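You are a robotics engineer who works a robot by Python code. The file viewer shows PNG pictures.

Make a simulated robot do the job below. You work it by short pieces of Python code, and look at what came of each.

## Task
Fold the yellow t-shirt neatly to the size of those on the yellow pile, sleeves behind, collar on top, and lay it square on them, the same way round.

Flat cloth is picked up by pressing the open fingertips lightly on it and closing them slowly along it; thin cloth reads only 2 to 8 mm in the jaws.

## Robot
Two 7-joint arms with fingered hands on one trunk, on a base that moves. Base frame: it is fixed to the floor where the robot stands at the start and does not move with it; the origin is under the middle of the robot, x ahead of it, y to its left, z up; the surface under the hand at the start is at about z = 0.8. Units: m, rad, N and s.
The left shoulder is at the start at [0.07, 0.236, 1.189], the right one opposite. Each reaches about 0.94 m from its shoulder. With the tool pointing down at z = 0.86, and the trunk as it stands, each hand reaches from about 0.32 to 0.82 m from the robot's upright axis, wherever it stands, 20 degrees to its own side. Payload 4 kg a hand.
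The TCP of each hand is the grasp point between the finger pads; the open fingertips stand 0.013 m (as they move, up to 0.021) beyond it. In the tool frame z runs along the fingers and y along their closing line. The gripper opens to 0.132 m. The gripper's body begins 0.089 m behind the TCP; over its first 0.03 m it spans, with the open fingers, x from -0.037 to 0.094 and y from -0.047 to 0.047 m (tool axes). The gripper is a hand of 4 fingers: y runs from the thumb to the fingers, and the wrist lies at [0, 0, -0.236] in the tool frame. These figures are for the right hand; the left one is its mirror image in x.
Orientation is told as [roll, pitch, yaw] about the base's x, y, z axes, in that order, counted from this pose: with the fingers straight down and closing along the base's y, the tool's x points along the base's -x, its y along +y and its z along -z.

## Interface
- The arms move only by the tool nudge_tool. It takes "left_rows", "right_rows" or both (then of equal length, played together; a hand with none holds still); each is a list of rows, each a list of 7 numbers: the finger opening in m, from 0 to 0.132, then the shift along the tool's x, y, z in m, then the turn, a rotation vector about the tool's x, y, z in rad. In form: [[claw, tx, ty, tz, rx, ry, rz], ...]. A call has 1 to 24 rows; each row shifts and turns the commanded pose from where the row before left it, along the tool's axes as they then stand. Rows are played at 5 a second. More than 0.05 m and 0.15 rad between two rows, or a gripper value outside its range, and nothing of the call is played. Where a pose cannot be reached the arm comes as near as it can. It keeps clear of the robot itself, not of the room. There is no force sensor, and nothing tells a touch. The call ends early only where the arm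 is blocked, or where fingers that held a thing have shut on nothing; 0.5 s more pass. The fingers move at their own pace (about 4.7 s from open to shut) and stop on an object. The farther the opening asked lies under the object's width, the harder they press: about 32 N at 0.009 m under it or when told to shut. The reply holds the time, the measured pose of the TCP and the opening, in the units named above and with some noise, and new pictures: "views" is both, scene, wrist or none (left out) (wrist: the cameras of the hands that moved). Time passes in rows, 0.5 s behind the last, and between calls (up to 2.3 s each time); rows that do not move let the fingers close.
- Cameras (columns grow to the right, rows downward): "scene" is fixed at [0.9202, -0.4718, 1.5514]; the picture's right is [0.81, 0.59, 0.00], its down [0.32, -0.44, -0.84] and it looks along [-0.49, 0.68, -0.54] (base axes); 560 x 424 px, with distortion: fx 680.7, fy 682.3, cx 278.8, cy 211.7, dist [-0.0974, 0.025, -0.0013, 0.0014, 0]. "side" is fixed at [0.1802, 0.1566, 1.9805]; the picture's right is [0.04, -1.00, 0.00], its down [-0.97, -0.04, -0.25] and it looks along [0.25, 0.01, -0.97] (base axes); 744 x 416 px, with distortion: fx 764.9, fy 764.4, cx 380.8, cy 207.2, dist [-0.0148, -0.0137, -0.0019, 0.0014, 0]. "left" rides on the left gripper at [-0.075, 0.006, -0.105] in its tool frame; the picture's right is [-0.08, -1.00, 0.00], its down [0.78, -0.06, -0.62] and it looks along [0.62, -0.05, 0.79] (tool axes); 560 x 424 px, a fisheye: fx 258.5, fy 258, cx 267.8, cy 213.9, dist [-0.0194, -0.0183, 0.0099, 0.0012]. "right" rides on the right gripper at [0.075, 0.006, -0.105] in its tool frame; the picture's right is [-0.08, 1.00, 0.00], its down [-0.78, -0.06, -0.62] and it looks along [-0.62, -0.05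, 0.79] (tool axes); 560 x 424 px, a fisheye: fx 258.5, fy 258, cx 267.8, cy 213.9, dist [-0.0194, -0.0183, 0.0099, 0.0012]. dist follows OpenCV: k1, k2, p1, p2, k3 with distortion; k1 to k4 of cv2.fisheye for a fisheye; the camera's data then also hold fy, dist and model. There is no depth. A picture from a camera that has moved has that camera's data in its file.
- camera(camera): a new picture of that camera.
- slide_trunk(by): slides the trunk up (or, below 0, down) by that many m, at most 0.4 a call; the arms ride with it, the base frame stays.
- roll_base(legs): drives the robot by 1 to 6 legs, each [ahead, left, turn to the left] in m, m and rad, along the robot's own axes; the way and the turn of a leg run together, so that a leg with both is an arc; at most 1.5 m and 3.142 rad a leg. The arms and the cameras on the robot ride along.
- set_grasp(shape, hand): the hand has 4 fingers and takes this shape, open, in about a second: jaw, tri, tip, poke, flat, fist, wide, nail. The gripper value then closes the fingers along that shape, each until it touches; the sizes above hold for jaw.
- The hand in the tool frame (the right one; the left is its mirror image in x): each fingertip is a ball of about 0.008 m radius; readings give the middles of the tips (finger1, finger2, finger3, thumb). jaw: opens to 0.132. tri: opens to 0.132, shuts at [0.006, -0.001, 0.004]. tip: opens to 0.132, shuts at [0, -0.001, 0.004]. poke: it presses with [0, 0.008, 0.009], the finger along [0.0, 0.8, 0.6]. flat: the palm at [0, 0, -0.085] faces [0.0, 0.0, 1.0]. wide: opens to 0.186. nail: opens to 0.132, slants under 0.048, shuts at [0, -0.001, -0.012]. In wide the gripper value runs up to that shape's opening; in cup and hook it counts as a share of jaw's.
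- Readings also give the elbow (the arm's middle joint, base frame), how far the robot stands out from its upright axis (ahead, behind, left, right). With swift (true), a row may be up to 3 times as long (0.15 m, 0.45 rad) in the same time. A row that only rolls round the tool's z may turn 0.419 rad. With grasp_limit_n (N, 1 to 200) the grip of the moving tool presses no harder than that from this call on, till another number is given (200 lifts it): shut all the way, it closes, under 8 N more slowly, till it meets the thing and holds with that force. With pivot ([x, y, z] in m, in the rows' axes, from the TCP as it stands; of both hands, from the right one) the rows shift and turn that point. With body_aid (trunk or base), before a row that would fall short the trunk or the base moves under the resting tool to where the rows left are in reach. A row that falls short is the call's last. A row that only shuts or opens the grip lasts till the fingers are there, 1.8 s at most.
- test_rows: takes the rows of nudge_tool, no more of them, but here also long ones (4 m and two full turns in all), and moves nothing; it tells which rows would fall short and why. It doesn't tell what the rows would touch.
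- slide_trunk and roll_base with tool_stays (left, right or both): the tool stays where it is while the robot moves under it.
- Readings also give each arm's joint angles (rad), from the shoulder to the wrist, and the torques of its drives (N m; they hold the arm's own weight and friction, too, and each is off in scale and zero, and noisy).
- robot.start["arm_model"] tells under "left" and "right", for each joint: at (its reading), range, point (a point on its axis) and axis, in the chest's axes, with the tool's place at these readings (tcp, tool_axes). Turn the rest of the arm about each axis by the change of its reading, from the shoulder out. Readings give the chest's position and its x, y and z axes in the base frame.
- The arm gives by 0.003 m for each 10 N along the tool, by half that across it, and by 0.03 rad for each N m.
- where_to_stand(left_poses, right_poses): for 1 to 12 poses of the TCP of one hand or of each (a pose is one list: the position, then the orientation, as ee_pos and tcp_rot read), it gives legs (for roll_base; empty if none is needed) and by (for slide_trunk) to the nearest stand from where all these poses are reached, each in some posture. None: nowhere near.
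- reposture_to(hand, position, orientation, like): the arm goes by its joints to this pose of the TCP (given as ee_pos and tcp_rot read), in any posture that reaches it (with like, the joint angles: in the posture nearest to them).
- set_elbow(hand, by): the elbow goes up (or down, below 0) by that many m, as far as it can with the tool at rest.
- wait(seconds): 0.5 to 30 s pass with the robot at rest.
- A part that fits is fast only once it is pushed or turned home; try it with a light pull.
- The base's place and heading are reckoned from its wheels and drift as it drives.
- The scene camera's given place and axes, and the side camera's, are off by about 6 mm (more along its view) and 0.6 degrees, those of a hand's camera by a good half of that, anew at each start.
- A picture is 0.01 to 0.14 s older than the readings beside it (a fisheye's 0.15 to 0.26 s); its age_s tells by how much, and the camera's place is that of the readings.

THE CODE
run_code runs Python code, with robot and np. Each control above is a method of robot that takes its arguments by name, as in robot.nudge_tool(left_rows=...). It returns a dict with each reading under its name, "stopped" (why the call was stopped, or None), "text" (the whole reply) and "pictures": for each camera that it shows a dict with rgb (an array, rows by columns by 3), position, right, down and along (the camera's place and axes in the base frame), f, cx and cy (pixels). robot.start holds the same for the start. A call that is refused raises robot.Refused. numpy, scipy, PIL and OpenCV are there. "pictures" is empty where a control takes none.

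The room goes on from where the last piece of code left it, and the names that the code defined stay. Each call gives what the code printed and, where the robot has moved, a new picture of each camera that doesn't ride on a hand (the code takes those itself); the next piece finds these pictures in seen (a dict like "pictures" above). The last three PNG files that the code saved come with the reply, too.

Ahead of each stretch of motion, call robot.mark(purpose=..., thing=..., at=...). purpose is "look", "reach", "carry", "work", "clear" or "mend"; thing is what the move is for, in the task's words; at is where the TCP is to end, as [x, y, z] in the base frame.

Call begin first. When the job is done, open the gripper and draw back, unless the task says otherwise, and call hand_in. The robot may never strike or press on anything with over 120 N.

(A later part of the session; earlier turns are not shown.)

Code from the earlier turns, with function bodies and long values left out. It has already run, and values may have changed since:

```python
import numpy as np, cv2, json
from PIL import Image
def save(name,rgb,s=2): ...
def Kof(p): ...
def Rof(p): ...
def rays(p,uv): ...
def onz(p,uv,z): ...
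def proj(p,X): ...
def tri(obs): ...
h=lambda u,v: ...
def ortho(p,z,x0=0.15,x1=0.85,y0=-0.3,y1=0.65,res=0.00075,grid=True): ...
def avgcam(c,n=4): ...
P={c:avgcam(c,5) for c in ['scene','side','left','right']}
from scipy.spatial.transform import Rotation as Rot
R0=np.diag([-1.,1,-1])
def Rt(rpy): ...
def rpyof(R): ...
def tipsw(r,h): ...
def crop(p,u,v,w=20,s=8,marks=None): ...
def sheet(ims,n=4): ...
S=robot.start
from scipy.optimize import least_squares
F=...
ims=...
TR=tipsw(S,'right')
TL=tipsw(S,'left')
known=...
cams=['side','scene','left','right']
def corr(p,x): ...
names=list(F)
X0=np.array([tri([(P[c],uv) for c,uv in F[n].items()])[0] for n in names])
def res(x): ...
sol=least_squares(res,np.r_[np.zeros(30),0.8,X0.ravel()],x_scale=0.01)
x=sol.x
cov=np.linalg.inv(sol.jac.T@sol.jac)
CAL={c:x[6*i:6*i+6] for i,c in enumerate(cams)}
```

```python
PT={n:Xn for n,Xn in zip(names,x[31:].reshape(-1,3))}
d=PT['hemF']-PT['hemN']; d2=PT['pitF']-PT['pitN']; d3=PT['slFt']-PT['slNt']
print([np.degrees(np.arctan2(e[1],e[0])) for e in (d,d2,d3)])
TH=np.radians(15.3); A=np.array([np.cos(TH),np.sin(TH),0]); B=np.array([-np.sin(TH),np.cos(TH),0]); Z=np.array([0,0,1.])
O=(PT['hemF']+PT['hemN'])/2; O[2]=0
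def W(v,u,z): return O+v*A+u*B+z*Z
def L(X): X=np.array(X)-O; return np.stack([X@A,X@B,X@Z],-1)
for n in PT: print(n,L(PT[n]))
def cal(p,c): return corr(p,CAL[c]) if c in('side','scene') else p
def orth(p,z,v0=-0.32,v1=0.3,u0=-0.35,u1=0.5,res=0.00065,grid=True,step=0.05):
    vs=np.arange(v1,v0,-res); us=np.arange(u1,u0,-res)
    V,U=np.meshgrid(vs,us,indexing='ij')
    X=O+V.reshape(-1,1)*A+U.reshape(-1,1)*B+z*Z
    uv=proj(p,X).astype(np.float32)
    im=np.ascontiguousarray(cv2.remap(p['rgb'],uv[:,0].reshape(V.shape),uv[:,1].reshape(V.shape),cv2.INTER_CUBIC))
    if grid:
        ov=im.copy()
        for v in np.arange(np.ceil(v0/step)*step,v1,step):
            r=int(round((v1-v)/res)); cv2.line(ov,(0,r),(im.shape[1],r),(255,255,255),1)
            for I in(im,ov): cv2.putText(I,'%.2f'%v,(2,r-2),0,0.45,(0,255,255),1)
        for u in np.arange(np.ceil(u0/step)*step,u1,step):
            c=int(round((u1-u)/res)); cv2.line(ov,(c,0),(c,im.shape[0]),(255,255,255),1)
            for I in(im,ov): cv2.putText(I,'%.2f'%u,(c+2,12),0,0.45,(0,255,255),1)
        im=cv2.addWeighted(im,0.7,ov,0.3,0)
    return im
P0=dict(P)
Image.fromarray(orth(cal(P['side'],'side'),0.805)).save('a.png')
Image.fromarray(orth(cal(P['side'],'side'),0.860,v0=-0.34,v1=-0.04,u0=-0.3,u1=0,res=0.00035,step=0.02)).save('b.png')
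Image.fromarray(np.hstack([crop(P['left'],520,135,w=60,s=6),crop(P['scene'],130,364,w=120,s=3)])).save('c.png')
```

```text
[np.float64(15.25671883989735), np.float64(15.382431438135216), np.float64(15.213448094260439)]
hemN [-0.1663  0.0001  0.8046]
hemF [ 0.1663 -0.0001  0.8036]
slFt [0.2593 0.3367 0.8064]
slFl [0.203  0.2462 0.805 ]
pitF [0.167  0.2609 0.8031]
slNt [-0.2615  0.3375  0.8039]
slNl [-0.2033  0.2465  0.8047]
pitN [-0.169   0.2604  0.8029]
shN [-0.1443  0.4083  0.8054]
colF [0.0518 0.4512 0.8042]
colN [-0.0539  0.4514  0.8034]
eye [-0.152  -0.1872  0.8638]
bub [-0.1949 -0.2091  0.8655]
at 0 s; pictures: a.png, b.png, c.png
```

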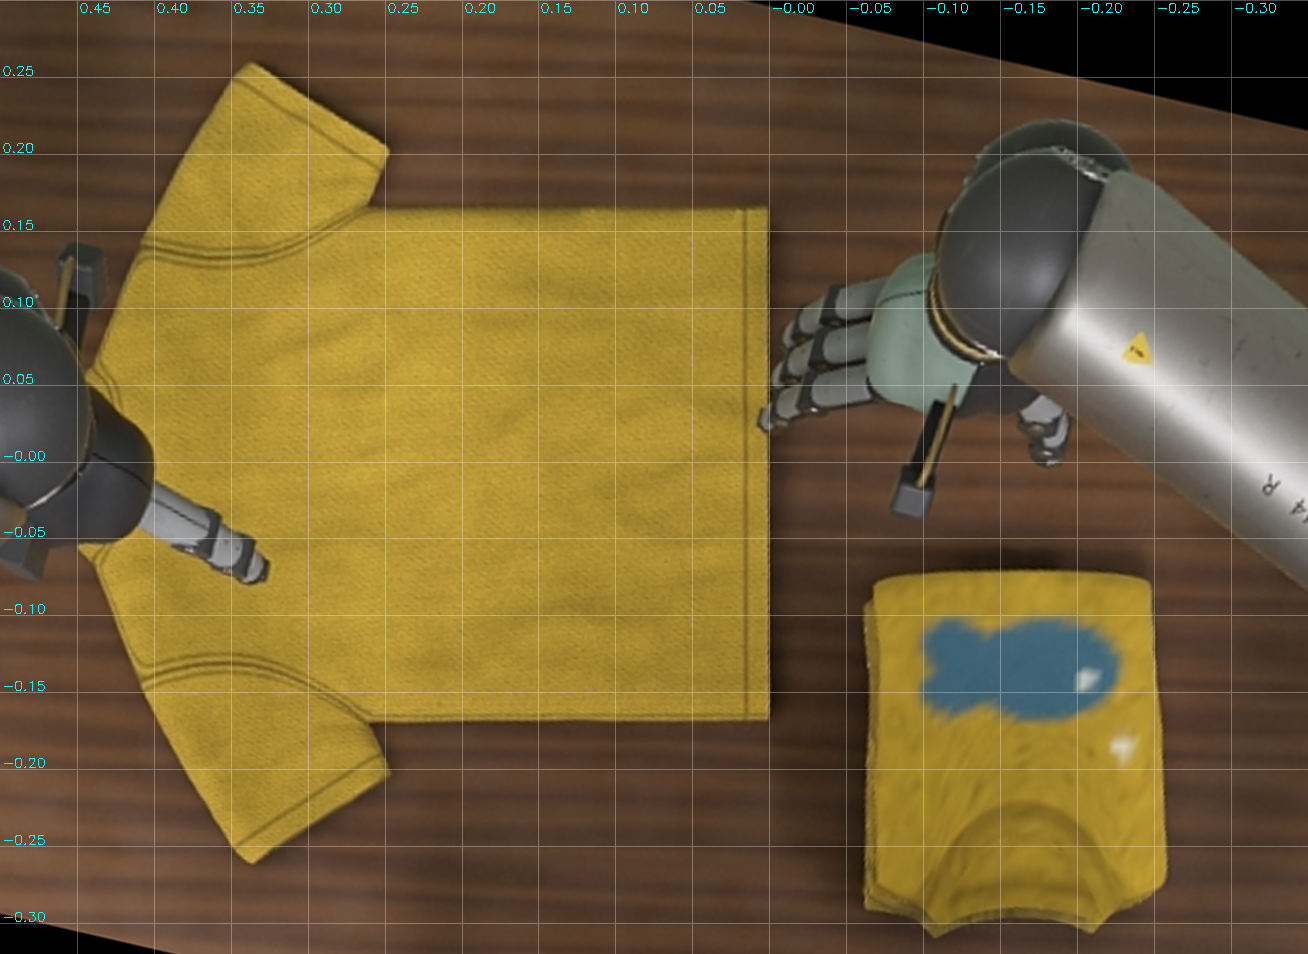

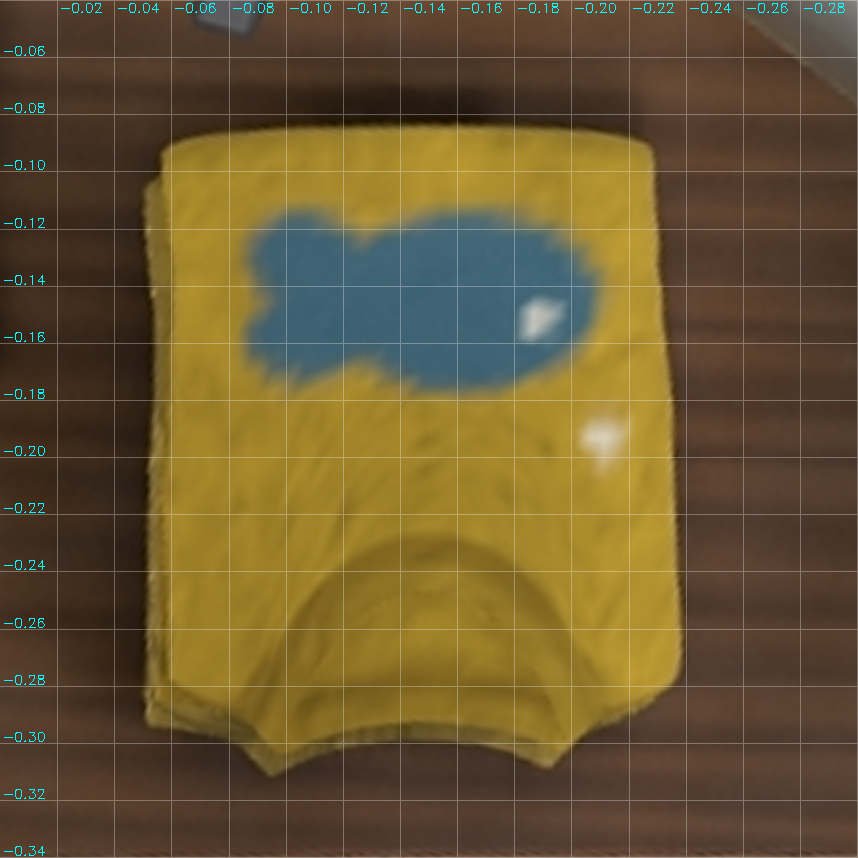

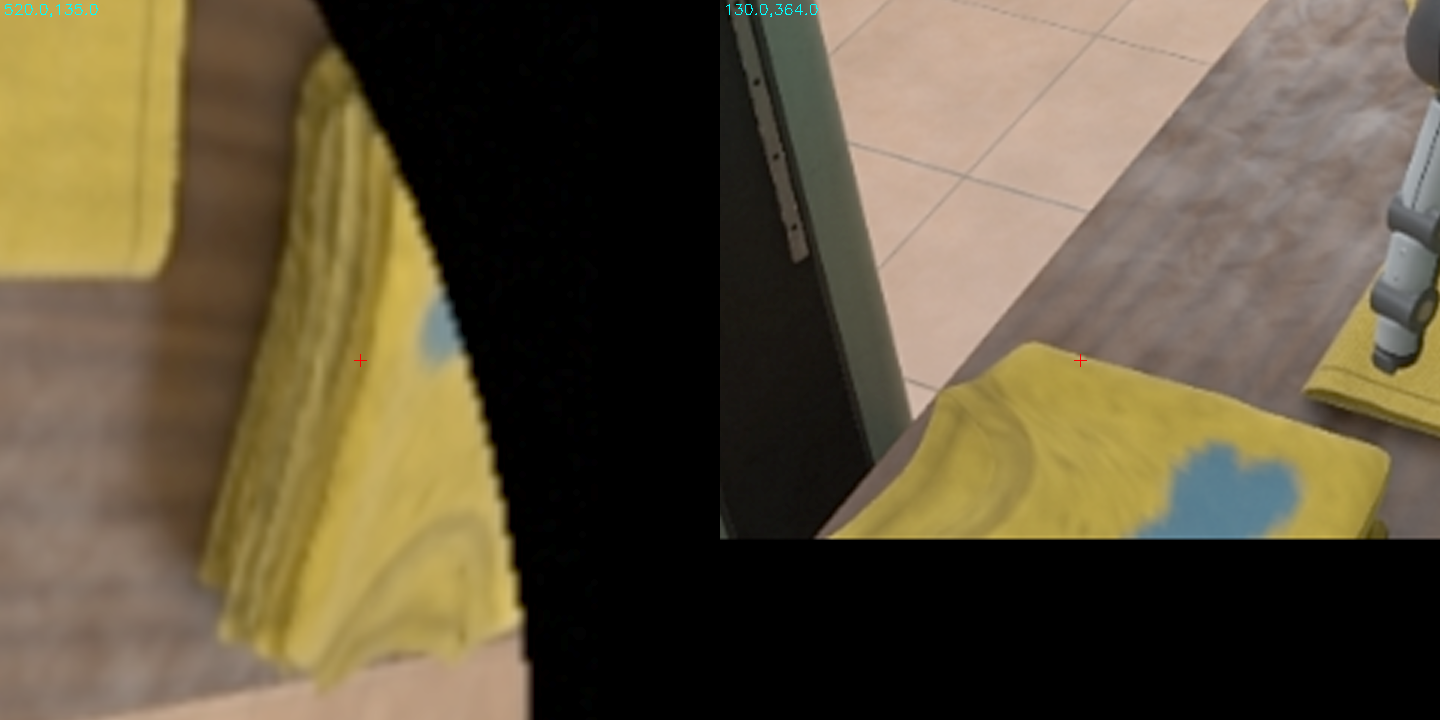

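```python
def RL(yaw,tiltb=0,tilta=0):
    # yaw (deg) relative to shirt frame; tiltb>0: fingers point toward +A; tilta>0: fingers point toward +B
    R=Rot.from_euler('z',TH+np.radians(yaw)).as_matrix()@R0
    return Rot.from_rotvec(np.radians(tilta)*A).as_matrix()@Rot.from_rotvec(-np.radians(tiltb)*B).as_matrix()@R
print(RL(90,30)[:,2]@A, RL(90,0,30)[:,2]@B, RL(90)[:,1]@A)
def pose(v,u,z,*o): return list(map(float,W(v,u,z)))+list(map(float,rpyof(RL(*o))))
z=0.818
Lf=[pose(0.235,0.325,z,90),pose(-0.05,0.325,z+.01,90,35),pose(-0.235,0.325,z,90),pose(0.05,0.325,z+.01,90,-35)]
Rf=[pose(0.155,0.035,z,90),pose(0.03,0.035,z+.01,90,35),pose(-0.155,0.035,z,90),pose(-0.03,0.035,z+.01,90,-35)]
r=robot.where_to_stand(left_poses=Lf,right_poses=Rf); print(r['text'])
Lh=[pose(-0.06,0.02,z,180),pose(-0.06,0.42,z,180)]
Rh=[pose(0.06,0.02,z,180),pose(0.06,0.42,z,180)]
r=robot.where_to_stand(left_poses=Lh,right_poses=Rh); print(r['text'])
r=robot.where_to_stand(left_poses=Lf+Lh,right_poses=Rf+Rh); print(r['text'])
Lp=[pose(-0.09,-0.085,1.08,90),pose(-0.29,-0.085,0.89,90,30)]
Rp=[pose(-0.09,-0.21,1.08,90),pose(-0.29,-0.21,0.89,90,30)]
r=robot.where_to_stand(left_poses=Lp,right_poses=Rp); print(r['text'])
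r=robot.where_to_stand(left_poses=Lf+Lh+Lp,right_poses=Rf+Rh+Rp); print(r['text'])
print(L(np.array([[0,0,0],[0.07,0.236,0],[0.07,-0.236,0]])))
print(L(onz(cal(P['side'],'side'),[(700,313),(330,404),(10,34),(170,3)],0.8)))
```

```text
0.5000000000000001 0.5 -1.0
legs: [[0.3, -0.075, 0.0], [0.0, 0.0, 0.262]]
by: 0.1
legs: None
by: None
legs: None
by: None
legs: [[0.0, 0.075, 0.0]]
by: 0.2
legs: None
by: None
[[-0.5717  0.0639  0.    ]
 [-0.4419  0.2731  0.    ]
 [-0.5665 -0.1822  0.    ]]
[[-0.3365 -0.3535  0.8   ]
 [-0.3384  0.2335  0.8   ]
 [ 0.3805  0.6344  0.8   ]
 [ 0.3759  0.359   0.8   ]]
at 0 s; pictures: scene, side
```

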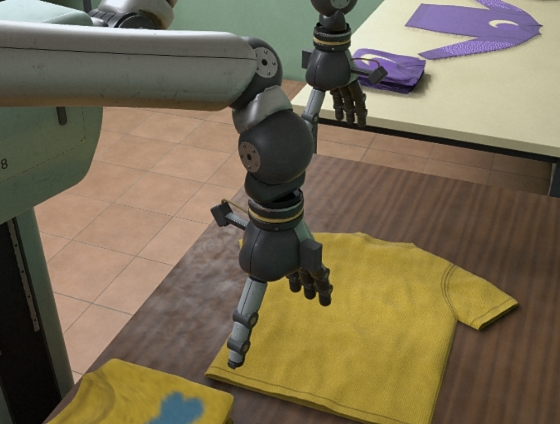

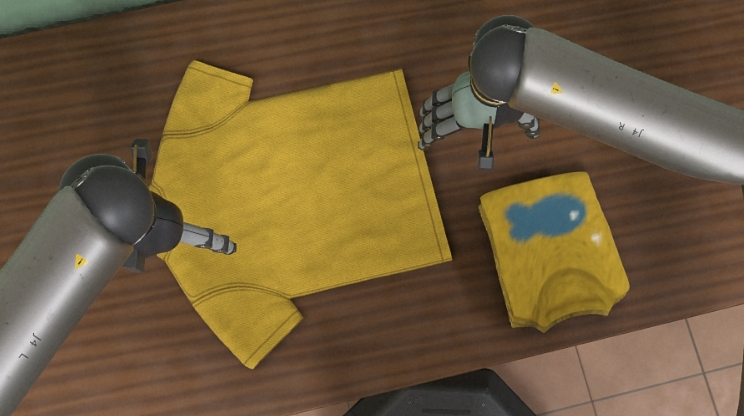

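```python
AM=robot.start['arm_model']
def rod(a,t):
    K=np.array([[0,-a[2],a[1]],[a[2],0,-a[0]],[-a[1],a[0],0]]); return np.eye(3)+np.sin(t)*K+(1-np.cos(t))*K@K
MM={}
for hn in('left','right'):
    m=AM[hn]; ax=np.array(m['axis']); ax/=np.linalg.norm(ax,axis=1,keepdims=True)
    U_,_,V_=np.linalg.svd(np.array(m['tool_axes']).T)
    MM[hn]=dict(at=np.array(m['at']),rng=np.array(m['range']),pt=np.array(m['point']),ax=ax,tcp=np.array(m['tcp']),R=U_@V_)
def fk(hn,q):
    m=MM[hn]; R=np.eye(3); t=np.zeros(3); pts=[];axs=[]
    for i in range(7):
        pts.append(R@m['pt'][i]+t); axs.append(R@m['ax'][i])
        Ri=rod(m['ax'][i],q[i]-m['at'][i]); ti=m['pt'][i]-Ri@m['pt'][i]
        t=R@ti+t; R=R@Ri
    p=R@m['tcp']+t; pts=np.array(pts); axs=np.array(axs)
    J=np.vstack([np.cross(axs,p-pts).T,axs.T])
    return p,R@m['R'],J,pts
def ik(hn,p,R,q0,n=60,marg=0.04):
    m=MM[hn]; lo=m['rng'][:,0]+marg; hi=m['rng'][:,1]-marg; q=np.clip(np.array(q0,float),lo,hi)
    for it in range(n):
        pp,RR,J,_=fk(hn,q); e=np.r_[p-pp,0.3*Rot.from_matrix(R@RR.T).as_rotvec()]
        if np.linalg.norm(e)<3e-4: break
        J=J.copy(); J[3:]*=0.3
        for k in range(3):
            dq=J.T@np.linalg.solve(J@J.T+1e-4*np.eye(6),e)
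            bad=((q<=lo+1e-9)&(dq<0))|((q>=hi-1e-9)&(dq>0))
            if not bad.any(): break
            J[:,bad]=0
        dq*=min(1,0.3/max(1e-9,np.abs(dq).max())); q=np.clip(q+dq,lo,hi)
    return q,np.linalg.norm(e)
def chest(st):
    # stand: v,u,heading rel. to shirt frame (deg), chest z
    return W(st[0],st[1],st[3]),Rot.from_euler('z',TH+np.radians(st[2])).as_matrix()
def reach(hn,ps,st,q0=None,verbose=False):
    c,Rc=chest(st); out=[]; q=MM[hn]['at'] if q0 is None else q0
    for P_ in ps:
        q,e=ik(hn,Rc.T@(np.array(P_[:3])-c),Rc.T@Rt(P_[3:]),q); out.append(e)
        if verbose: print(hn,L(P_[:3]),q.round(2),round(e,4),'elbow',L(c+Rc@fk(hn,q)[3][3]).round(2))
    return np.array(out)
st0=(-0.568,0.065,-15.3,1.189)
for st in [st0,(-0.568,0.065,-15.3,1.3),(-0.54,0.18,0,1.189),(-0.54,0.18,0,1.28),(-0.52,0.18,0,1.35),(-0.52,0.2,10,1.3)]:
    print(st); print('  L',reach('left',Lf+Lh+Lp,st).round(3)); print('  R',reach('right',Rf+Rh+Rp,st).round(3))
reach('left',Lf+Lh+Lp,(-0.54,0.18,0,1.28),verbose=True);reach('right',Rf+Rh+Rp,(-0.54,0.18,0,1.28),verbose=True)
```

```text
(-0.568, 0.065, -15.3, 1.189)
  L [0.077 0.    0.027 0.074 0.088 0.    0.122 0.214]
  R [0.084 0.    0.    0.075 0.029 0.326 0.    0.088]
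(-0.568, 0.065, -15.3, 1.3)
  L [0.136 0.032 0.003 0.122 0.145 0.    0.121 0.242]
  R [0.099 0.    0.    0.093 0.04  0.329 0.156 0.029]
(-0.54, 0.18, 0, 1.189)
  L [0.19  0.041 0.032 0.175 0.26  0.    0.319 0.355]
  R [0.    0.    0.    0.001 0.    0.108 0.011 0.203]
(-0.54, 0.18, 0, 1.28)
  L [0.234 0.091 0.078 0.209 0.301 0.05  0.294 0.365]
  R [0.    0.    0.    0.01  0.    0.093 0.192 0.032]
(-0.52, 0.18, 0, 1.35)
  L [0.262 0.141 0.127 0.24  0.329 0.097 0.302 0.395]
  R [0.    0.    0.    0.015 0.    0.081 0.151 0.   ]
(-0.52, 0.2, 10, 1.3)
  L [0.31  0.152 0.134 0.288 0.372 0.117 0.362 0.422]
  R [0.    0.    0.    0.    0.    0.033 0.085 0.011]
left [0.235 0.325 0.818] [-1.11  2.53  0.7   1.68 -0.66  0.13 -0.52] 0.2341 elbow [-0.2   0.6   1.39]
left [-0.05   0.325  0.828] [-1.11  2.53  0.41  2.28 -0.32 -0.67 -0.42] 0.0907 elbow [-0.2   0.6   1.39]
left [-0.235  0.325  0.818] [-1.11  2.53  0.47  2.43 -0.58 -0.26 -0.14] 0.0781 elbow [-0.2   0.6   1.39]
left [0.05  0.325 0.828] [-1.11  2.53  0.62  1.74 -0.73  0.6  -0.4 ] 0.2091 elbow [-0.2   0.6   1.39]
left [-0.06   0.02   0.818] [-1.11  2.53  0.73  2.1  -0.39  0.08  1.29] 0.3005 elbow [-0.2   0.6   1.39]
left [-0.06   0.42   0.818] [-1.11  2.53  0.44  1.98 -0.58  0.04  1.17] 0.0504 elbow [-0.2   0.6   1.39]
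left [-0.09  -0.085  1.08 ] [-1.11  2.53  1.31  2.08 -0.74  0.35  0.03] 0.2943 elbow [-0.2   0.59  1.41]
left [-0.29  -0.085  0.89 ] [-1.11  2.53  0.88  2.47 -0.4  -0.32 -0.12] 0.3649 elbow [-0.2   0.59  1.4 ]
right [0.155 0.035 0.818] [ 1.48 -0.07 -2.53  0.5  -0.89  0.73 -0.68] 0.0002 elbow [-0.13 -0.01  1.22]
right [0.03  0.035 0.828] [ 1.59  0.49 -2.25  1.88 -0.73 -0.75 -0.33] 0.0 elbow [-0.15 -0.2   1.27]
right [-0.155  0.035  0.818] [ 1.58  0.54 -2.13  2.07 -1.08 -0.24 -0.1 ] 0.0 elbow [-0.16 -0.21  1.27]
right [-0.03   0.035  0.828] [ 1.41 -0.12 -2.53  0.52 -1.43  1.09 -1.14] 0.0095 elbow [-0.14  0.    1.2 ]
right [0.06  0.02  0.818] [ 1.62  0.29 -2.24  1.26 -0.96  0.24 -2.11] 0.0 elbow [-0.13 -0.13  1.28]
right [0.06  0.42  0.818] [ 1.   -0.36 -0.79  0.49 -0.97 -1.02 -2.96] 0.0932 elbow [-0.19  0.09  1.13]
right [-0.09 -0.21  1.08] [ 0.29 -0.36  0.72  2.32 -0.97 -1.97 -2.96] 0.1917 elbow [-0.35  0.05  0.97]
right [-0.29 -0.21  0.89] [-0.81  0.27  0.97  2.47 -1.43 -0.51 -1.94] 0.0321 elbow [-0.7  -0.17  1.04]
at 0 s; pictures: none, as the robot has not moved
```

```python
qR=np.array([1.6,0.5,-2.1,1.7,-1.0,0.0,-0.3]); 
# find the mirror posture for the left arm
rng_=np.random.default_rng(0)
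def multi(hn,P_,st,n=25):
    c,Rc=chest(st); m=MM[hn]; sols=[]
    for i in range(n):
        q0=m['rng'][:,0]+rng_.random(7)*(m['rng'][:,1]-m['rng'][:,0])
        q,e=ik(hn,Rc.T@(np.array(P_[:3])-c),Rc.T@Rt(P_[3:]),q0,n=100)
        if e<1e-3: sols.append(q)
    return np.array(sols)
s=multi('left',Lf[1],(-0.54,0.18,0,1.28),40); print(s.round(2))
s=multi('left',Lf[0],(-0.54,0.18,0,1.2),40); print(s.round(2))
s=multi('left',Lf[0],st0,40); print(s.round(2))
```

```text
[[-0.03  0.42 -0.67  2.12  0.54 -1.35 -2.9 ]
 [-0.18 -0.23 -0.33  2.08  1.08 -1.12  2.18]
 [-0.01  0.48 -0.65  2.13  0.24 -1.36 -2.59]
 [-0.01  0.48 -0.65  2.13  0.27 -1.35 -2.62]
 [ 0.86  0.76 -1.39  2.08 -1.1  -1.15 -0.66]
 [-0.03  0.4  -0.68  2.11  0.59 -1.34 -2.96]
 [-0.06  0.25 -0.64  2.09  0.94 -1.3   2.87]
 [ 0.    0.51 -0.64  2.13  0.08 -1.36 -2.43]
 [ 1.74  0.31 -2.51  2.11 -0.72 -0.87  0.04]
 [-0.06  0.27 -0.65  2.09  0.9  -1.31  2.93]
 [-0.09  0.13 -0.57  2.08  1.06 -1.26  2.64]
 [ 1.75  0.3  -2.52  2.11 -0.71 -0.86  0.04]
 [-0.19 -0.36 -0.24  2.08  1.05 -1.08  2.07]
 [-0.09  0.13 -0.57  2.08  1.06 -1.26  2.63]
 [-0.03  0.42 -0.67  2.12  0.55 -1.35 -2.91]]
[]
[[ 1.05  0.32  0.21  0.57 -0.3  -1.66 -2.96]
 [ 1.24  0.25  0.14  0.25  0.68 -1.49  2.44]
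 [ 1.05  0.32  0.21  0.57 -0.3  -1.66 -2.96]
 [ 1.04  0.29  0.15  0.6   0.12 -1.67  2.96]
 [ 1.25  0.25  0.15  0.23  0.69 -1.47  2.44]
 [ 1.04  0.29  0.15  0.6   0.12 -1.67  2.96]
 [ 1.05  0.28  0.13  0.58  0.24 -1.66  2.85]
 [ 1.05  0.29  0.14  0.59  0.19 -1.67  2.9 ]
 [ 1.21  0.4   0.09  0.26 -0.68 -1.49 -2.6 ]
 [ 1.05  0.33  0.21  0.56 -0.3  -1.66 -2.96]
 [ 1.05  0.32  0.21  0.57 -0.3  -1.66 -2.96]
 [ 1.04  0.29  0.15  0.6   0.12 -1.67  2.96]]
at 0 s; pictures: none, as the robot has not moved
```

```python
sc=cal(P['scene'],'scene')
def plane_line(p,uv1,uv2):
    d=rays(p,[uv1,uv2]); n=np.cross(d[0],d[1]); n/=np.linalg.norm(n); return n,n@p['position']
for nm,a,b in [('green edge',(103/3,625/3),(222/3,1150/3)),('dark edge',(52/3,655/3),(188/3,1190/3))]:
    n,c=plane_line(sc,a,b); print(nm,n,[ (y,round((c-n[1]*y-n[2]*0.8)/n[0],3)) for y in(-0.08,0,0.08)])
for nm,a,b in [('left green',(682/2,438/2),(738/2,630/2)),('left dark',(733/2,435/2),(775/2,540/2))]:
    n,c=plane_line(P['left'],a,b); print(nm,n,[ (y,round((c-n[1]*y-n[2]*0.6)/n[0],3)) for y in(-0.08,0,0.08)])
for uv in [(308/3,330/3),(265/3,520/3),(103/3,620/3)]:
    d=rays(sc,[uv])[0]; print([ (sc['position']+d*(y-sc['position'][1])/d[1]).round(3) for y in (0.05,0.12)])
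CMD={hn:[np.array(S[hn+'_ee_pos'],float),Rt(S[hn+'_tcp_rot']),0.132] for hn in('left','right')}
def torows(hn,way,start=None):
    p,R,g=start or CMD[hn]; rows=[]
    for p2,R2,g2 in way:
        rows.append([float(g2)]+list(map(float,R.T@(p2-p)))+list(map(float,Rot.from_matrix(R.T@R2).as_rotvec()))); p,R=p2,R2
    return rows
r=robot.test_rows(left_rows=torows('left',[(W(0.1,0.325,0.9),RL(90),0.05),(W(0.2,0.325,0.85),RL(90),0.05),(W(0.235,0.325,0.82),RL(90),0.05)])); print(r['text'])
r=robot.test_rows(right_rows=torows('right',[(W(0.1,0.035,0.9),RL(90),0.05),(W(0.155,0.035,0.82),RL(90),0.05)])); print(r['text'])
```

```text
green edge [-0.508  -0.8613  0.0049] [(-0.08, np.float64(0.256)), (0, np.float64(0.121)), (0.08, np.float64(-0.015))]
dark edge [-0.4793 -0.8777 -0.0013] [(-0.08, np.float64(0.213)), (0, np.float64(0.067)), (0.08, np.float64(-0.08))]
left green [-0.4919  0.8706 -0.0026] [(-0.08, np.float64(-0.465)), (0, np.float64(-0.323)), (0.08, np.float64(-0.182))]
left dark [-0.6015  0.7988 -0.01  ] [(-0.08, np.float64(-0.231)), (0, np.float64(-0.125)), (0.08, np.float64(-0.019))]
[array([0.256, 0.05 , 1.188]), array([0.166, 0.12 , 1.139])]
[array([0.202, 0.05 , 1.076]), array([0.105, 0.12 , 1.012])]
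[array([0.039, 0.05 , 0.958]), array([-0.081,  0.12 ,  0.878])]
left hand would fall short: row 2, 3 (row 2: joint 1, 2 at its end (1 is at the shoulder); short by 0.041 m and 0.0 rad; another posture of the arm reaches the last pose; with body_aid the robot looks for a place from which the rows are in reach)
left fingertips at the last pose, as now bent (base frame): [[0.631, 0.466, 0.817], [0.637, 0.444, 0.817], [0.643, 0.422, 0.817], [0.782, 0.484, 0.818]]
right hand would fall short: row 1, 2 (row 1: the arm would meet the robot's body; short by 0.073 m and 0.698 rad; no clear posture reaches the last pose from here; it does with the base 0.2 m ahead and 0.0 to the left; with body_aid the robot looks for a place from which the rows are in reach)
right fingertips at the last pose, as now bent (base frame): [[0.642, 0.121, 0.816], [0.636, 0.143, 0.816], [0.63, 0.166, 0.816], [0.78, 0.183, 0.817]]
at 0 s; pictures: scene, side
```

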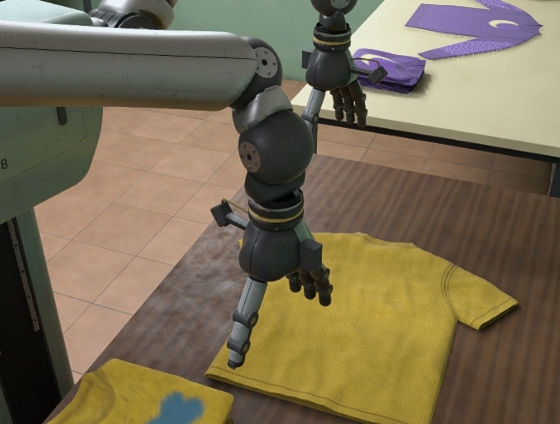

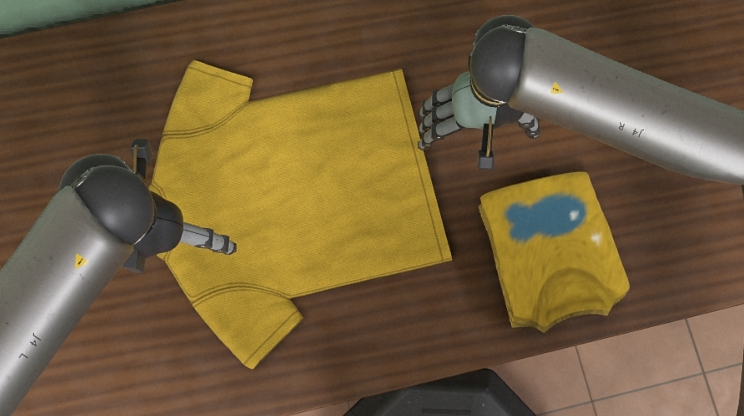

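```python
cNow=np.array([0.0006,0.0008,1.189]); RcNow=Rot.from_euler('z',-0.001).as_matrix()
Mx=np.diag([1,-1,1.]); Mt=np.diag([-1,1,1.])
def virt(hn,way,st):
    c,Rc=chest(st); out=[]
    for p,R,g in way:
        p=Rc.T@(p-c); R=Rc.T@R
        if hn=='left': p=Mx@p; R=Mx@R@Mt
        out.append((cNow+RcNow@p,RcNow@R,g))
    return out
def vt(hn,way,st):
    w=[(np.array([0.55,-0.15,1.0]),Rt([0,0,0.8]),0.05)]+virt(hn,way,st)
    t=robot.test_rows(right_rows=torows('right',w))['text']
    return t.split('\n')[0][:170]
def wp(v,u,z,*o): return (W(v,u,z),RL(*o),0.05)
Lw=[wp(0.1,0.325,0.9,90),wp(0.235,0.325,0.82,90),wp(0.09,0.325,0.92,90,20),wp(-0.05,0.325,0.83,90,40),wp(-0.15,0.325,0.88,90,20),wp(-0.235,0.325,0.82,90),wp(-0.09,0.325,0.92,90,-20),wp(0.05,0.325,0.835,90,-35)]
Rw=[wp(0.1,0.035,0.9,90),wp(0.155,0.035,0.82,90),wp(0.09,0.035,0.87,90,20),wp(0.03,0.035,0.83,90,40),wp(-0.05,0.035,0.88,90,20),wp(-0.155,0.035,0.82,90),wp(-0.09,0.035,0.87,90,-20),wp(-0.03,0.035,0.835,90,-35)]
for st in [(-0.51,0.16,0,1.189),(-0.49,0.16,0,1.189),(-0.49,0.16,0,1.28),(-0.51,0.14,-8,1.189),(-0.51,0.14,-8,1.26),(-0.49,0.14,-8,1.3)]:
    print(st); print('  L',vt('left',Lw,st)); print('  R',vt('right',Rw,st))
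```

```text
(-0.51, 0.16, 0, 1.189)
  L right hand would fall short: row 3, 6, 7, 9 (row 3: joint 3 at its end (1 is at the shoulder); short by 0.021 m and 0.0 rad; the last pose is in reach with the trunk move
  R every row is in reach
(-0.49, 0.16, 0, 1.189)
  L right hand would fall short: row 6, 7, 8, 9 (row 6: joint 4, 5 at its end (1 is at the shoulder); short by 0.092 m and 0.279 rad; the last pose is in reach with the trunk
  R every row is in reach
(-0.49, 0.16, 0, 1.28)
  L right hand would fall short: row 3, 6, 9 (row 3: joint 3 at its end (1 is at the shoulder); short by 0.018 m and 0.0 rad; the last pose is in reach with the trunk moved b
  R every row is in reach
(-0.51, 0.14, -8, 1.189)
  L right hand would fall short: row 6, 7, 8, 9 (row 6: joint 4, 5 at its end (1 is at the shoulder); short by 0.111 m and 0.332 rad; the last pose is in reach with the trunk
  R every row is in reach
(-0.51, 0.14, -8, 1.26)
  L right hand would fall short: row 6, 7, 9 (row 6: joint 4, 5 at its end (1 is at the shoulder); short by 0.05 m and 0.157 rad; the last pose is in reach with the trunk mov
  R right hand would fall short: row 9 (row 9: joint 3 at its end (1 is at the shoulder); short by 0.004 m and 0.017 rad; the last pose is in reach with the trunk moved by -0
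(-0.49, 0.14, -8, 1.3)
  L right hand would fall short: row 6, 7 (row 6: the arm can't take that pose from this posture; short by 0.07 m and 0.227 rad; the last pose is in reach with the trunk move
  R every row is in reach
at 0 s; pictures: scene, side
```

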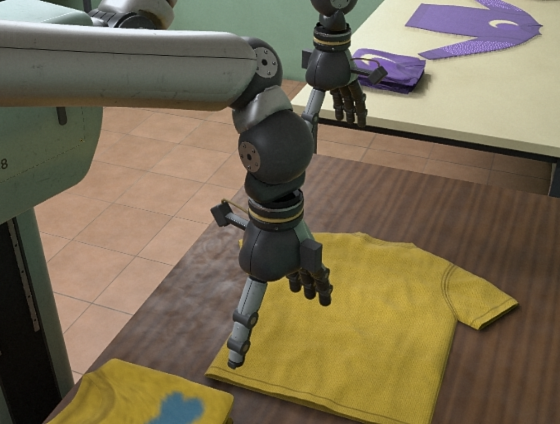

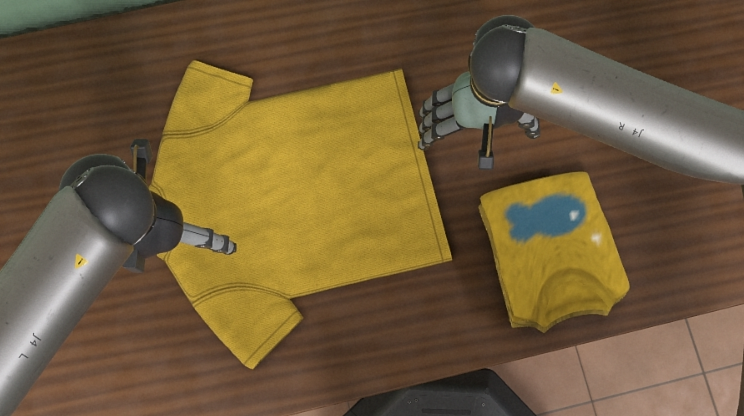

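```python
Lw=[wp(0.1,0.33,0.9,90),wp(0.235,0.33,0.82,90),wp(0.09,0.33,0.92,90,20),wp(-0.05,0.33,0.83,90,35),wp(-0.10,0.33,0.87,90,12),wp(-0.235,0.33,0.82,90),wp(-0.09,0.33,0.92,90,-10),wp(0.05,0.33,0.835,90,-25)]
Rw=[wp(0.1,0.035,0.9,90),wp(0.155,0.035,0.82,90),wp(0.09,0.035,0.87,90,20),wp(0.03,0.035,0.83,90,40),wp(-0.05,0.035,0.88,90,20),wp(-0.155,0.035,0.82,90),wp(-0.09,0.035,0.87,90,-20),wp(-0.03,0.035,0.835,90,-35)]
for st in [(-0.495,0.16,0,1.23),(-0.48,0.16,0,1.23),(-0.48,0.16,0,1.28),(-0.47,0.16,0,1.3),(-0.49,0.12,0,1.23),(-0.49,0.20,0,1.23),(-0.48,0.22,0,1.23),(-0.5,0.18,-8,1.23),(-0.48,0.18,-5,1.28)]:
    print(st); print('  L',vt('left',Lw,st)); print('  R',vt('right',Rw,st))
```

```text
(-0.495, 0.16, 0, 1.23)
  L right hand would fall short: row 3, 7 (row 3: joint 3 at its end (1 is at the shoulder); short by 0.012 m and 0.0 rad; another posture of the arm reaches the last pose; w
  R every row is in reach
(-0.48, 0.16, 0, 1.23)
  L right hand would fall short: row 7 (row 7: joint 4, 5 at its end (1 is at the shoulder); short by 0.073 m and 0.105 rad; another posture of the arm reaches the last pose;
  R every row is in reach
(-0.48, 0.16, 0, 1.28)
  L right hand would fall short: row 3 (row 3: joint 3 at its end (1 is at the shoulder); short by 0.006 m and 0.0 rad; another posture of the arm reaches the last pose; with
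  R every row is in reach
(-0.47, 0.16, 0, 1.3)
  L every row is in reach
  R every row is in reach
(-0.49, 0.12, 0, 1.23)
  L right hand would fall short: row 7 (row 7: joint 4, 5 at its end (1 is at the shoulder); short by 0.07 m and 0.105 rad; another posture of the arm reaches the last pose; 
  R every row is in reach
(-0.49, 0.2, 0, 1.23)
  L right hand would fall short: row 3 (row 3: joint 3 at its end (1 is at the shoulder); short by 0.013 m and 0.0 rad; another posture of the arm reaches the last pose; with
  R every row is in reach
(-0.48, 0.22, 0, 1.23)
  L right hand would fall short: row 3 (row 3: joint 3 at its end (1 is at the shoulder); short by 0.006 m and 0.0 rad; another posture of the arm reaches the last pose; with
  R every row is in reach
(-0.5, 0.18, -8, 1.23)
  L right hand would fall short: row 7, 8 (row 7: joint 4, 5 at its end (1 is at the shoulder); short by 0.097 m and 0.14 rad; another posture of the arm reaches the last pos
  R every row is in reach
(-0.48, 0.18, -5, 1.28)
  L every row is in reach
  R every row is in reach
at 0 s; pictures: scene, side
```

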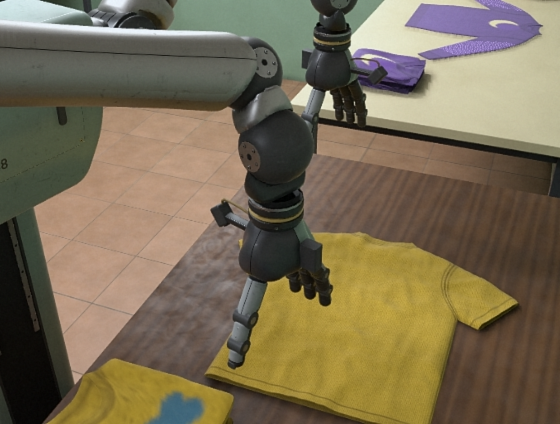

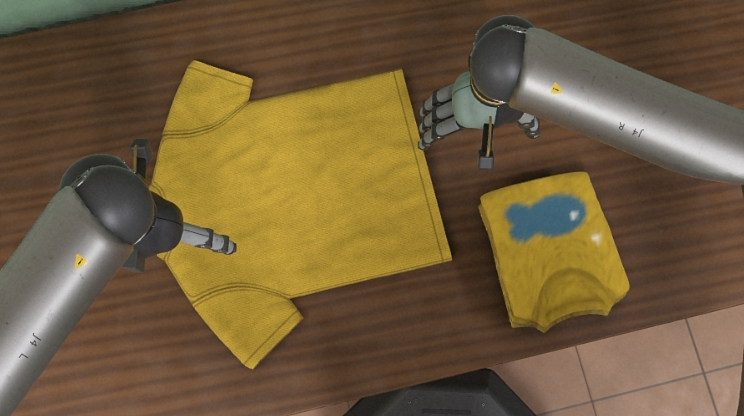

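```python
def half(v,yaw,t): return [wp(v,0.1,0.9,yaw),wp(v,0.02,0.825,yaw),wp(v,0.1,0.96,yaw,0,-t*.3),wp(v,0.22,1.0,yaw,0,-t*.5),wp(v,0.34,0.95,yaw,0,-t*.8),wp(v,0.42,0.85,yaw,0,-t)]
for st in [(-0.465,0.19,0,1.29),(-0.465,0.22,0,1.29),(-0.465,0.25,0,1.29),(-0.465,0.25,20,1.29)]:
    print(st); print('  L',vt('left',Lw,st)); print('  R',vt('right',Rw,st))
    print('  Lfar',vt('left',half(0.06,0,20),st)); print('  Rnear',vt('right',half(-0.06,0,20),st))
    print('  Lnear',vt('left',half(-0.06,180,20),st)); print('  Rfar',vt('right',half(0.06,180,20),st))
```

```text
(-0.465, 0.19, 0, 1.29)
  L every row is in reach
  R every row is in reach
  Lfar right hand would fall short: row 3 (row 3: joint 2 at its end (1 is at the shoulder); short by 0.019 m and 0.0 rad; another posture of the arm reaches the last pose; with
  Rnear right hand would fall short: row 6, 7 (row 6: joint 2, 5 at its end (1 is at the shoulder); short by 0.028 m and 0.017 rad; no clear posture reaches the last pose from he
  Lnear every row is in reach
  Rfar right hand would fall short: row 6, 7 (row 6: joint 2, 5 at its end (1 is at the shoulder); short by 0.056 m and 0.052 rad; no clear posture reaches the last pose from he
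(-0.465, 0.22, 0, 1.29)
  L every row is in reach
  R every row is in reach
  Lfar right hand would fall short: row 3, 4 (row 3: joint 2 at its end (1 is at the shoulder); short by 0.05 m and 0.0 rad; another posture of the arm reaches the last pose; wi
  Rnear right hand would fall short: row 7 (row 7: joint 2, 5 at its end (1 is at the shoulder); short by 0.13 m and 0.087 rad; no clear posture reaches the last pose from here; 
  Lnear every row is in reach
  Rfar right hand would fall short: row 6, 7 (row 6: joint 2, 5 at its end (1 is at the shoulder); short by 0.033 m and 0.035 rad; no clear posture reaches the last pose from he
(-0.465, 0.25, 0, 1.29)
  L right hand would fall short: row 3 (row 3: joint 3 at its end (1 is at the shoulder); short by 0.012 m and 0.0 rad; another posture of the arm reaches the last pose; with
  R every row is in reach
  Lfar right hand would fall short: row 3, 4 (row 3: joint 2 at its end (1 is at the shoulder); short by 0.085 m and 0.0 rad; another posture of the arm reaches the last pose; w
  Rnear right hand would fall short: row 7 (row 7: joint 2, 5 at its end (1 is at the shoulder); short by 0.097 m and 0.07 rad; no clear posture reaches the last pose from here; 
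  Lnear right hand would fall short: row 3 (row 3: the arm would meet the robot's body; short by 0.032 m and 0.0 rad; another posture of the arm reaches the last pose; with body_
  Rfar right hand would fall short: row 6, 7 (row 6: joint 2, 5 at its end (1 is at the shoulder); short by 0.009 m and 0.017 rad; no clear posture reaches the last pose from he
(-0.465, 0.25, 20, 1.29)
  L right hand would fall short: row 3, 4, 9 (row 3: joint 2 at its end (1 is at the shoulder); short by 0.129 m and 0.0 rad; the last pose is in reach with the trunk moved b
  R right hand would fall short: row 6, 7 (row 6: joint 4 at its end (1 is at the shoulder); short by 0.015 m and 0.052 rad; another posture of the arm reaches the last pose;
  Lfar right hand would fall short: row 2, 3, 4, 5 (row 2: joint 2, 5 at its end (1 is at the shoulder); short by 0.135 m and 0.681 rad; another posture of the arm reaches the l
  Rnear every row is in reach
  Lnear right hand would fall short: row 2, 3, 4 (row 2: joint 2, 5 at its end (1 is at the shoulder); short by 0.08 m and 0.07 rad; another posture of the arm reaches the last p
  Rfar every row is in reach
at 0 s; pictures: scene, side
```

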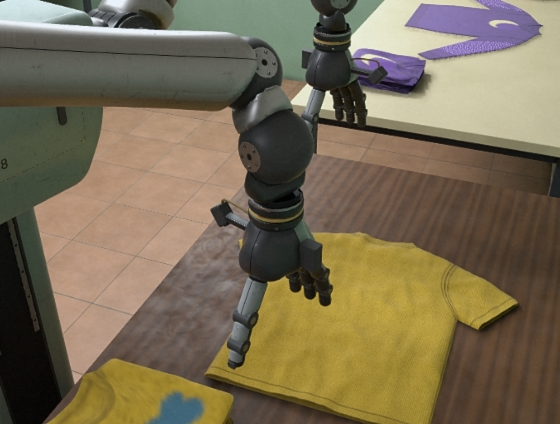

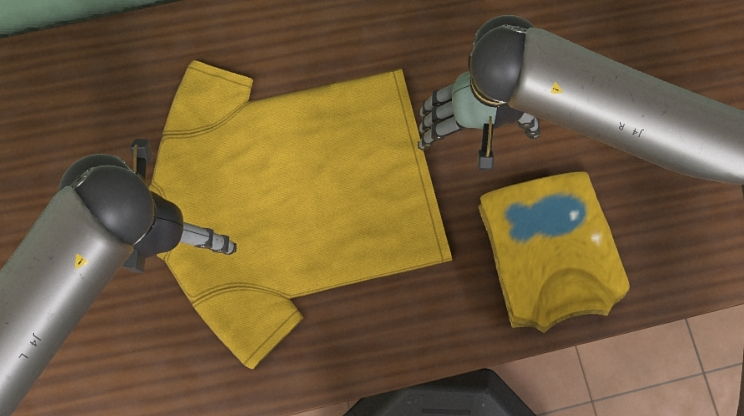

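```python
robot.mark(purpose='reach',thing='yellow t-shirt, far sleeve and hem corner',at=[float(a) for a in W(0.235,0.33,0.86)])
r=robot.slide_trunk(by=0.1)
tgt=W(-0.467,0.19,0)[:2]-np.array(r['robot x, y, heading'][:2]); th=TH-r['robot x, y, heading'][2]
c_,s_=np.cos(th/2),np.sin(th/2); vv=np.array([[c_,s_],[-s_,c_]])@tgt/np.sinc(th/2/np.pi)
r=robot.roll_base(legs=[[float(vv[0]),float(vv[1]),float(th)]])
print(r['text']); print(L(np.r_[r['robot x, y, heading'][:2],0]))
```

```text
clock: 3.8
left_ee_pos: [0.3162, 0.6551, 1.144]
left_tcp_rot: [-0.002, 0.003, 0.266]
left_finger_gap: 0.1319
left_shape: jaw
left_fingertips: [[-0.0231, 0.074, 0.005], [0.0004, 0.074, 0.0051], [0.0228, 0.0737, 0.0051], [-0.0004, -0.0761, 0.0041]]
left_joint angles: [0.08, 2.262, 0.021, 2.201, -1.201, 0.606, -2.407]
left_joint torques: [7.56, 12.86, 8.02, -3.82, -0.05, -0.04, 0.01]
left_elbow: [0.0221, 0.6549, 1.513]
right_ee_pos: [0.5943, 0.3128, 1.0973]
right_tcp_rot: [-0.007, 0.002, 0.252]
right_finger_gap: 0.1319
right_shape: jaw
right_fingertips: [[0.0233, 0.0745, 0.0049], [0.0004, 0.0737, 0.0048], [-0.0226, 0.0739, 0.0059], [-0.0007, -0.0751, 0.0038]]
right_joint angles: [2.121, 0.007, -2.023, 1.405, -1.229, 0.613, 1.381]
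right_joint torques: [22.0, 3.53, 5.11, -5.9, 0.1, 0.18, 0.1]
right_elbow: [0.4817, 0.0391, 1.4601]
trunk travel left (down, up): [-0.769, 0.171]
robot x, y, heading: [0.0708, 0.1487, 0.253]
stands out: [0.6, 0.29, 0.59, 0.3]
chest position: [0.0713, 0.1521, 1.2891]
chest axes: [[0.9677, 0.2521, -0.0034], [-0.2521, 0.9677, -0.0029], [0.0026, 0.0036, 1.0]]
[-0.4642  0.1887  0.    ]
at 4 s; pictures: scene, side
```

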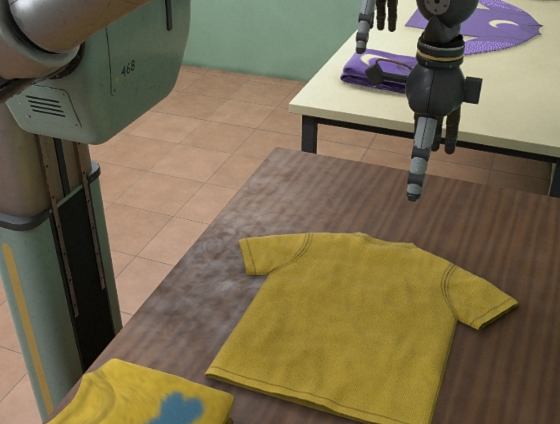

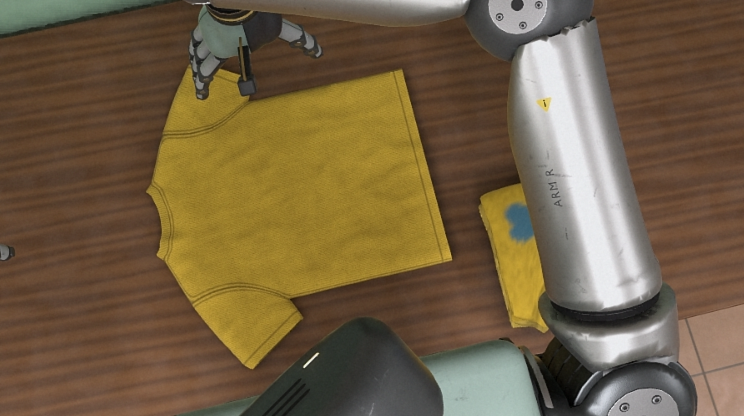

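```python
from scipy.interpolate import PchipInterpolator
from scipy.spatial.transform import Slerp
LAST=r
def sync(r,hands=('left','right')):
    for hn in hands: CMD[hn][0]=np.array(r[hn+'_ee_pos'],float); CMD[hn][1]=Rt(r[hn+'_tcp_rot'])
sync(r)
def interp(hn,keys,n,ease=True,ts=None):
    ks=[tuple(CMD[hn])]+list(keys)
    Pp=np.array([k[0] for k in ks]); Rs=Rot.from_matrix([k[1] for k in ks]); G=np.array([k[2] for k in ks])
    if ts is None:
        d=np.linalg.norm(np.diff(Pp,axis=0),axis=1)+0.2*(Rs[:-1].inv()*Rs[1:]).magnitude()+1e-4
        ts=np.r_[0,np.cumsum(d)]/d.sum()
    s=np.arange(1,n+1)/n
    if ease: s=0.5*s+0.5*(3*s*s-2*s**3)
    s=np.clip(s,0,1); ts=np.array(ts,float); ts[-1]=1
    pp=PchipInterpolator(ts,Pp)(s); rr=Slerp(ts,Rs)(s).as_matrix(); gg=np.interp(s,ts,G)
    return list(zip(pp,rr,gg))
def show(r):
    for hn in('left','right'):
        print(hn,'L',L(r[hn+'_ee_pos']),'err',(np.array(r[hn+'_ee_pos'])-CMD[hn][0]).round(4),'rot err',Rot.from_matrix(Rt(r[hn+'_tcp_rot'])@CMD[hn][1].T).as_rotvec().round(3),'gap',r[hn+'_finger_gap'])
        print('   tips',np.array(r[hn+'_fingertips'])[:,1:].ravel(),'\n   q',r[hn+'_joint angles'],'tau',r[hn+'_joint torques'])
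    print('t',r['clock'],'stopped',r['stopped'],'chest',r['chest position'])
def play(left=None,right=None,views='none',test=True,quiet=False,**kw):
    global LAST
    args={}
    if left is not None: args['left_rows']=torows('left',left)
    if right is not None: args['right_rows']=torows('right',right)
    if test:
        t=robot.test_rows(**args)['text']
        if 'fall short' in t: print(t); raise RuntimeError('short')
    r=robot.nudge_tool(views=views,**args,**kw); LAST=r
    for hn,w in(('left',left),('right',right)):
        if w is not None: CMD[hn]=[np.array(w[-1][0]),np.array(w[-1][1]),float(w[-1][2])]
    if not quiet or r['stopped']: show(r)
    return r
def K(v,u,z,g,*o): return (W(v,u,z),RL(*o),g)
robot.mark(purpose='reach',thing='yellow t-shirt, far hem corner',at=[float(a) for a in W(0.152,0.035,0.86)])
r=play(right=interp('right',[K(0.152,0.035,0.87,0.044,90)],15))
robot.mark(purpose='reach',thing='yellow t-shirt, far sleeve',at=[float(a) for a in W(0.225,0.33,0.90)])
ps=pose(0.215,0.33,0.91,90)
r=robot.reposture_to(hand='left',position=ps[:3],orientation=ps[3:],like=[1.55,0.1,-2.35,1.0,-0.9,0.4,-0.5])
CMD['left'][0]=W(0.215,0.33,0.91); CMD['left'][1]=RL(90); LAST=r
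show(r)
```

```text
left L [-0.0943  0.6113  1.1446] err [-0.0001 -0.0012  0.0006] rot err [ 0.002  0.001 -0.002] gap 0.1319
   tips [ 0.074   0.005   0.074   0.0051  0.0737  0.0051 -0.0761  0.0041] 
   q [0.082, 2.262, 0.017, 2.199, -1.203, 0.606, -2.41] tau [7.34, 12.08, 7.84, -3.87, 0.0, -0.14, -0.02]
right L [0.1499 0.0338 0.8707] err [-0.0017 -0.0018  0.0007] rot err [ 0.002 -0.001  0.   ] gap 0.0441
   tips [ 0.0301  0.0053  0.0302  0.0047  0.03    0.0049 -0.0322  0.0044] 
   q [1.703, 0.272, -2.215, 1.264, -1.012, 0.295, -0.546] tau [23.65, 0.36, 4.76, -4.32, 0.09, 0.46, -0.08]
t 8.0 stopped None chest [0.0715, 0.1495, 1.2891]
left L [0.2147 0.3298 0.9099] err [-0.0002 -0.0003 -0.0001] rot err [-0.001 -0.004 -0.006] gap 0.1319
   tips [ 0.074   0.005   0.074   0.0051  0.0737  0.0051 -0.0761  0.0041] 
   q [1.719, 0.134, -2.278, 0.941, -1.061, 0.506, -0.674] tau [25.46, -0.14, 6.23, -3.73, -0.06, -0.01, -0.05]
right L [0.1503 0.0328 0.8699] err [-0.0011 -0.0026 -0.0001] rot err [0.003 0.001 0.   ] gap 0.0441
   tips [ 0.0301  0.0053  0.0302  0.0047  0.03    0.0049 -0.0322  0.0044] 
   q [1.705, 0.274, -2.215, 1.272, -1.012, 0.291, -0.543] tau [24.32, 0.14, 4.91, -4.34, 0.04, 0.31, 0.08]
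t 14.2 stopped None chest [0.074, 0.1486, 1.289]
at 14 s; pictures: scene, side
```

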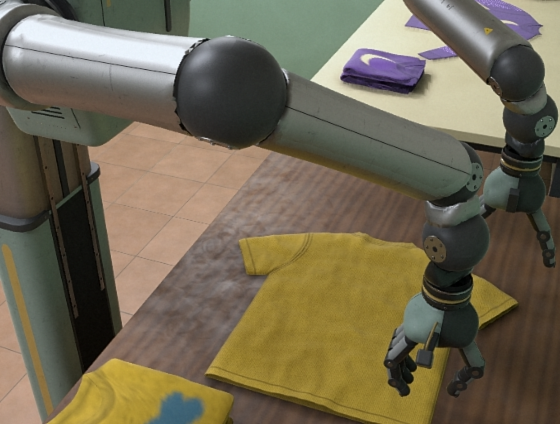

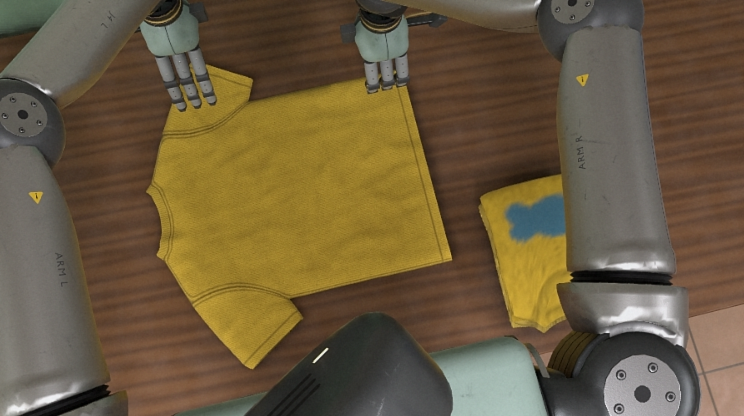

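```python
P1={c:avgcam(c,3) for c in ['scene','side','left','right']}
S1=LAST
def draw(p,pts,s=2,col=(255,0,0)):
    im=cv2.resize(p['rgb'],None,fx=s,fy=s,interpolation=cv2.INTER_CUBIC)
    for X in pts:
        c=(np.array(X)-p['position'])@np.array(p['along'])
        if c<0: continue
        u,v=proj(p,X)[0]; cv2.drawMarker(im,(int((u+.5)*s),int((v+.5)*s)),col,cv2.MARKER_CROSS,10,1)
    return im
Image.fromarray(draw(P1['left'],PT.values())).save('a.png')
Image.fromarray(draw(P1['right'],PT.values())).save('b.png')
ims=[]
for c,hn in [('side','right'),('side','left'),('scene','right'),('scene','left')]:
    p=cal(P1[c],c); T=tipsw(S1,hn); uv=proj(p,T); rad=0.008*p['f']/np.linalg.norm(T-p['position'],axis=1)
    mk=[(a,b,r) for (a,b),r in zip(uv,rad)]
    ims+= [crop(p,*uv[1],w=28,s=6,marks=mk),crop(p,*uv[3],w=28,s=6,marks=mk)]
Image.fromarray(sheet(ims)).save('c.png')
```

```text
at 14 s; pictures: a.png, b.png, c.png
```

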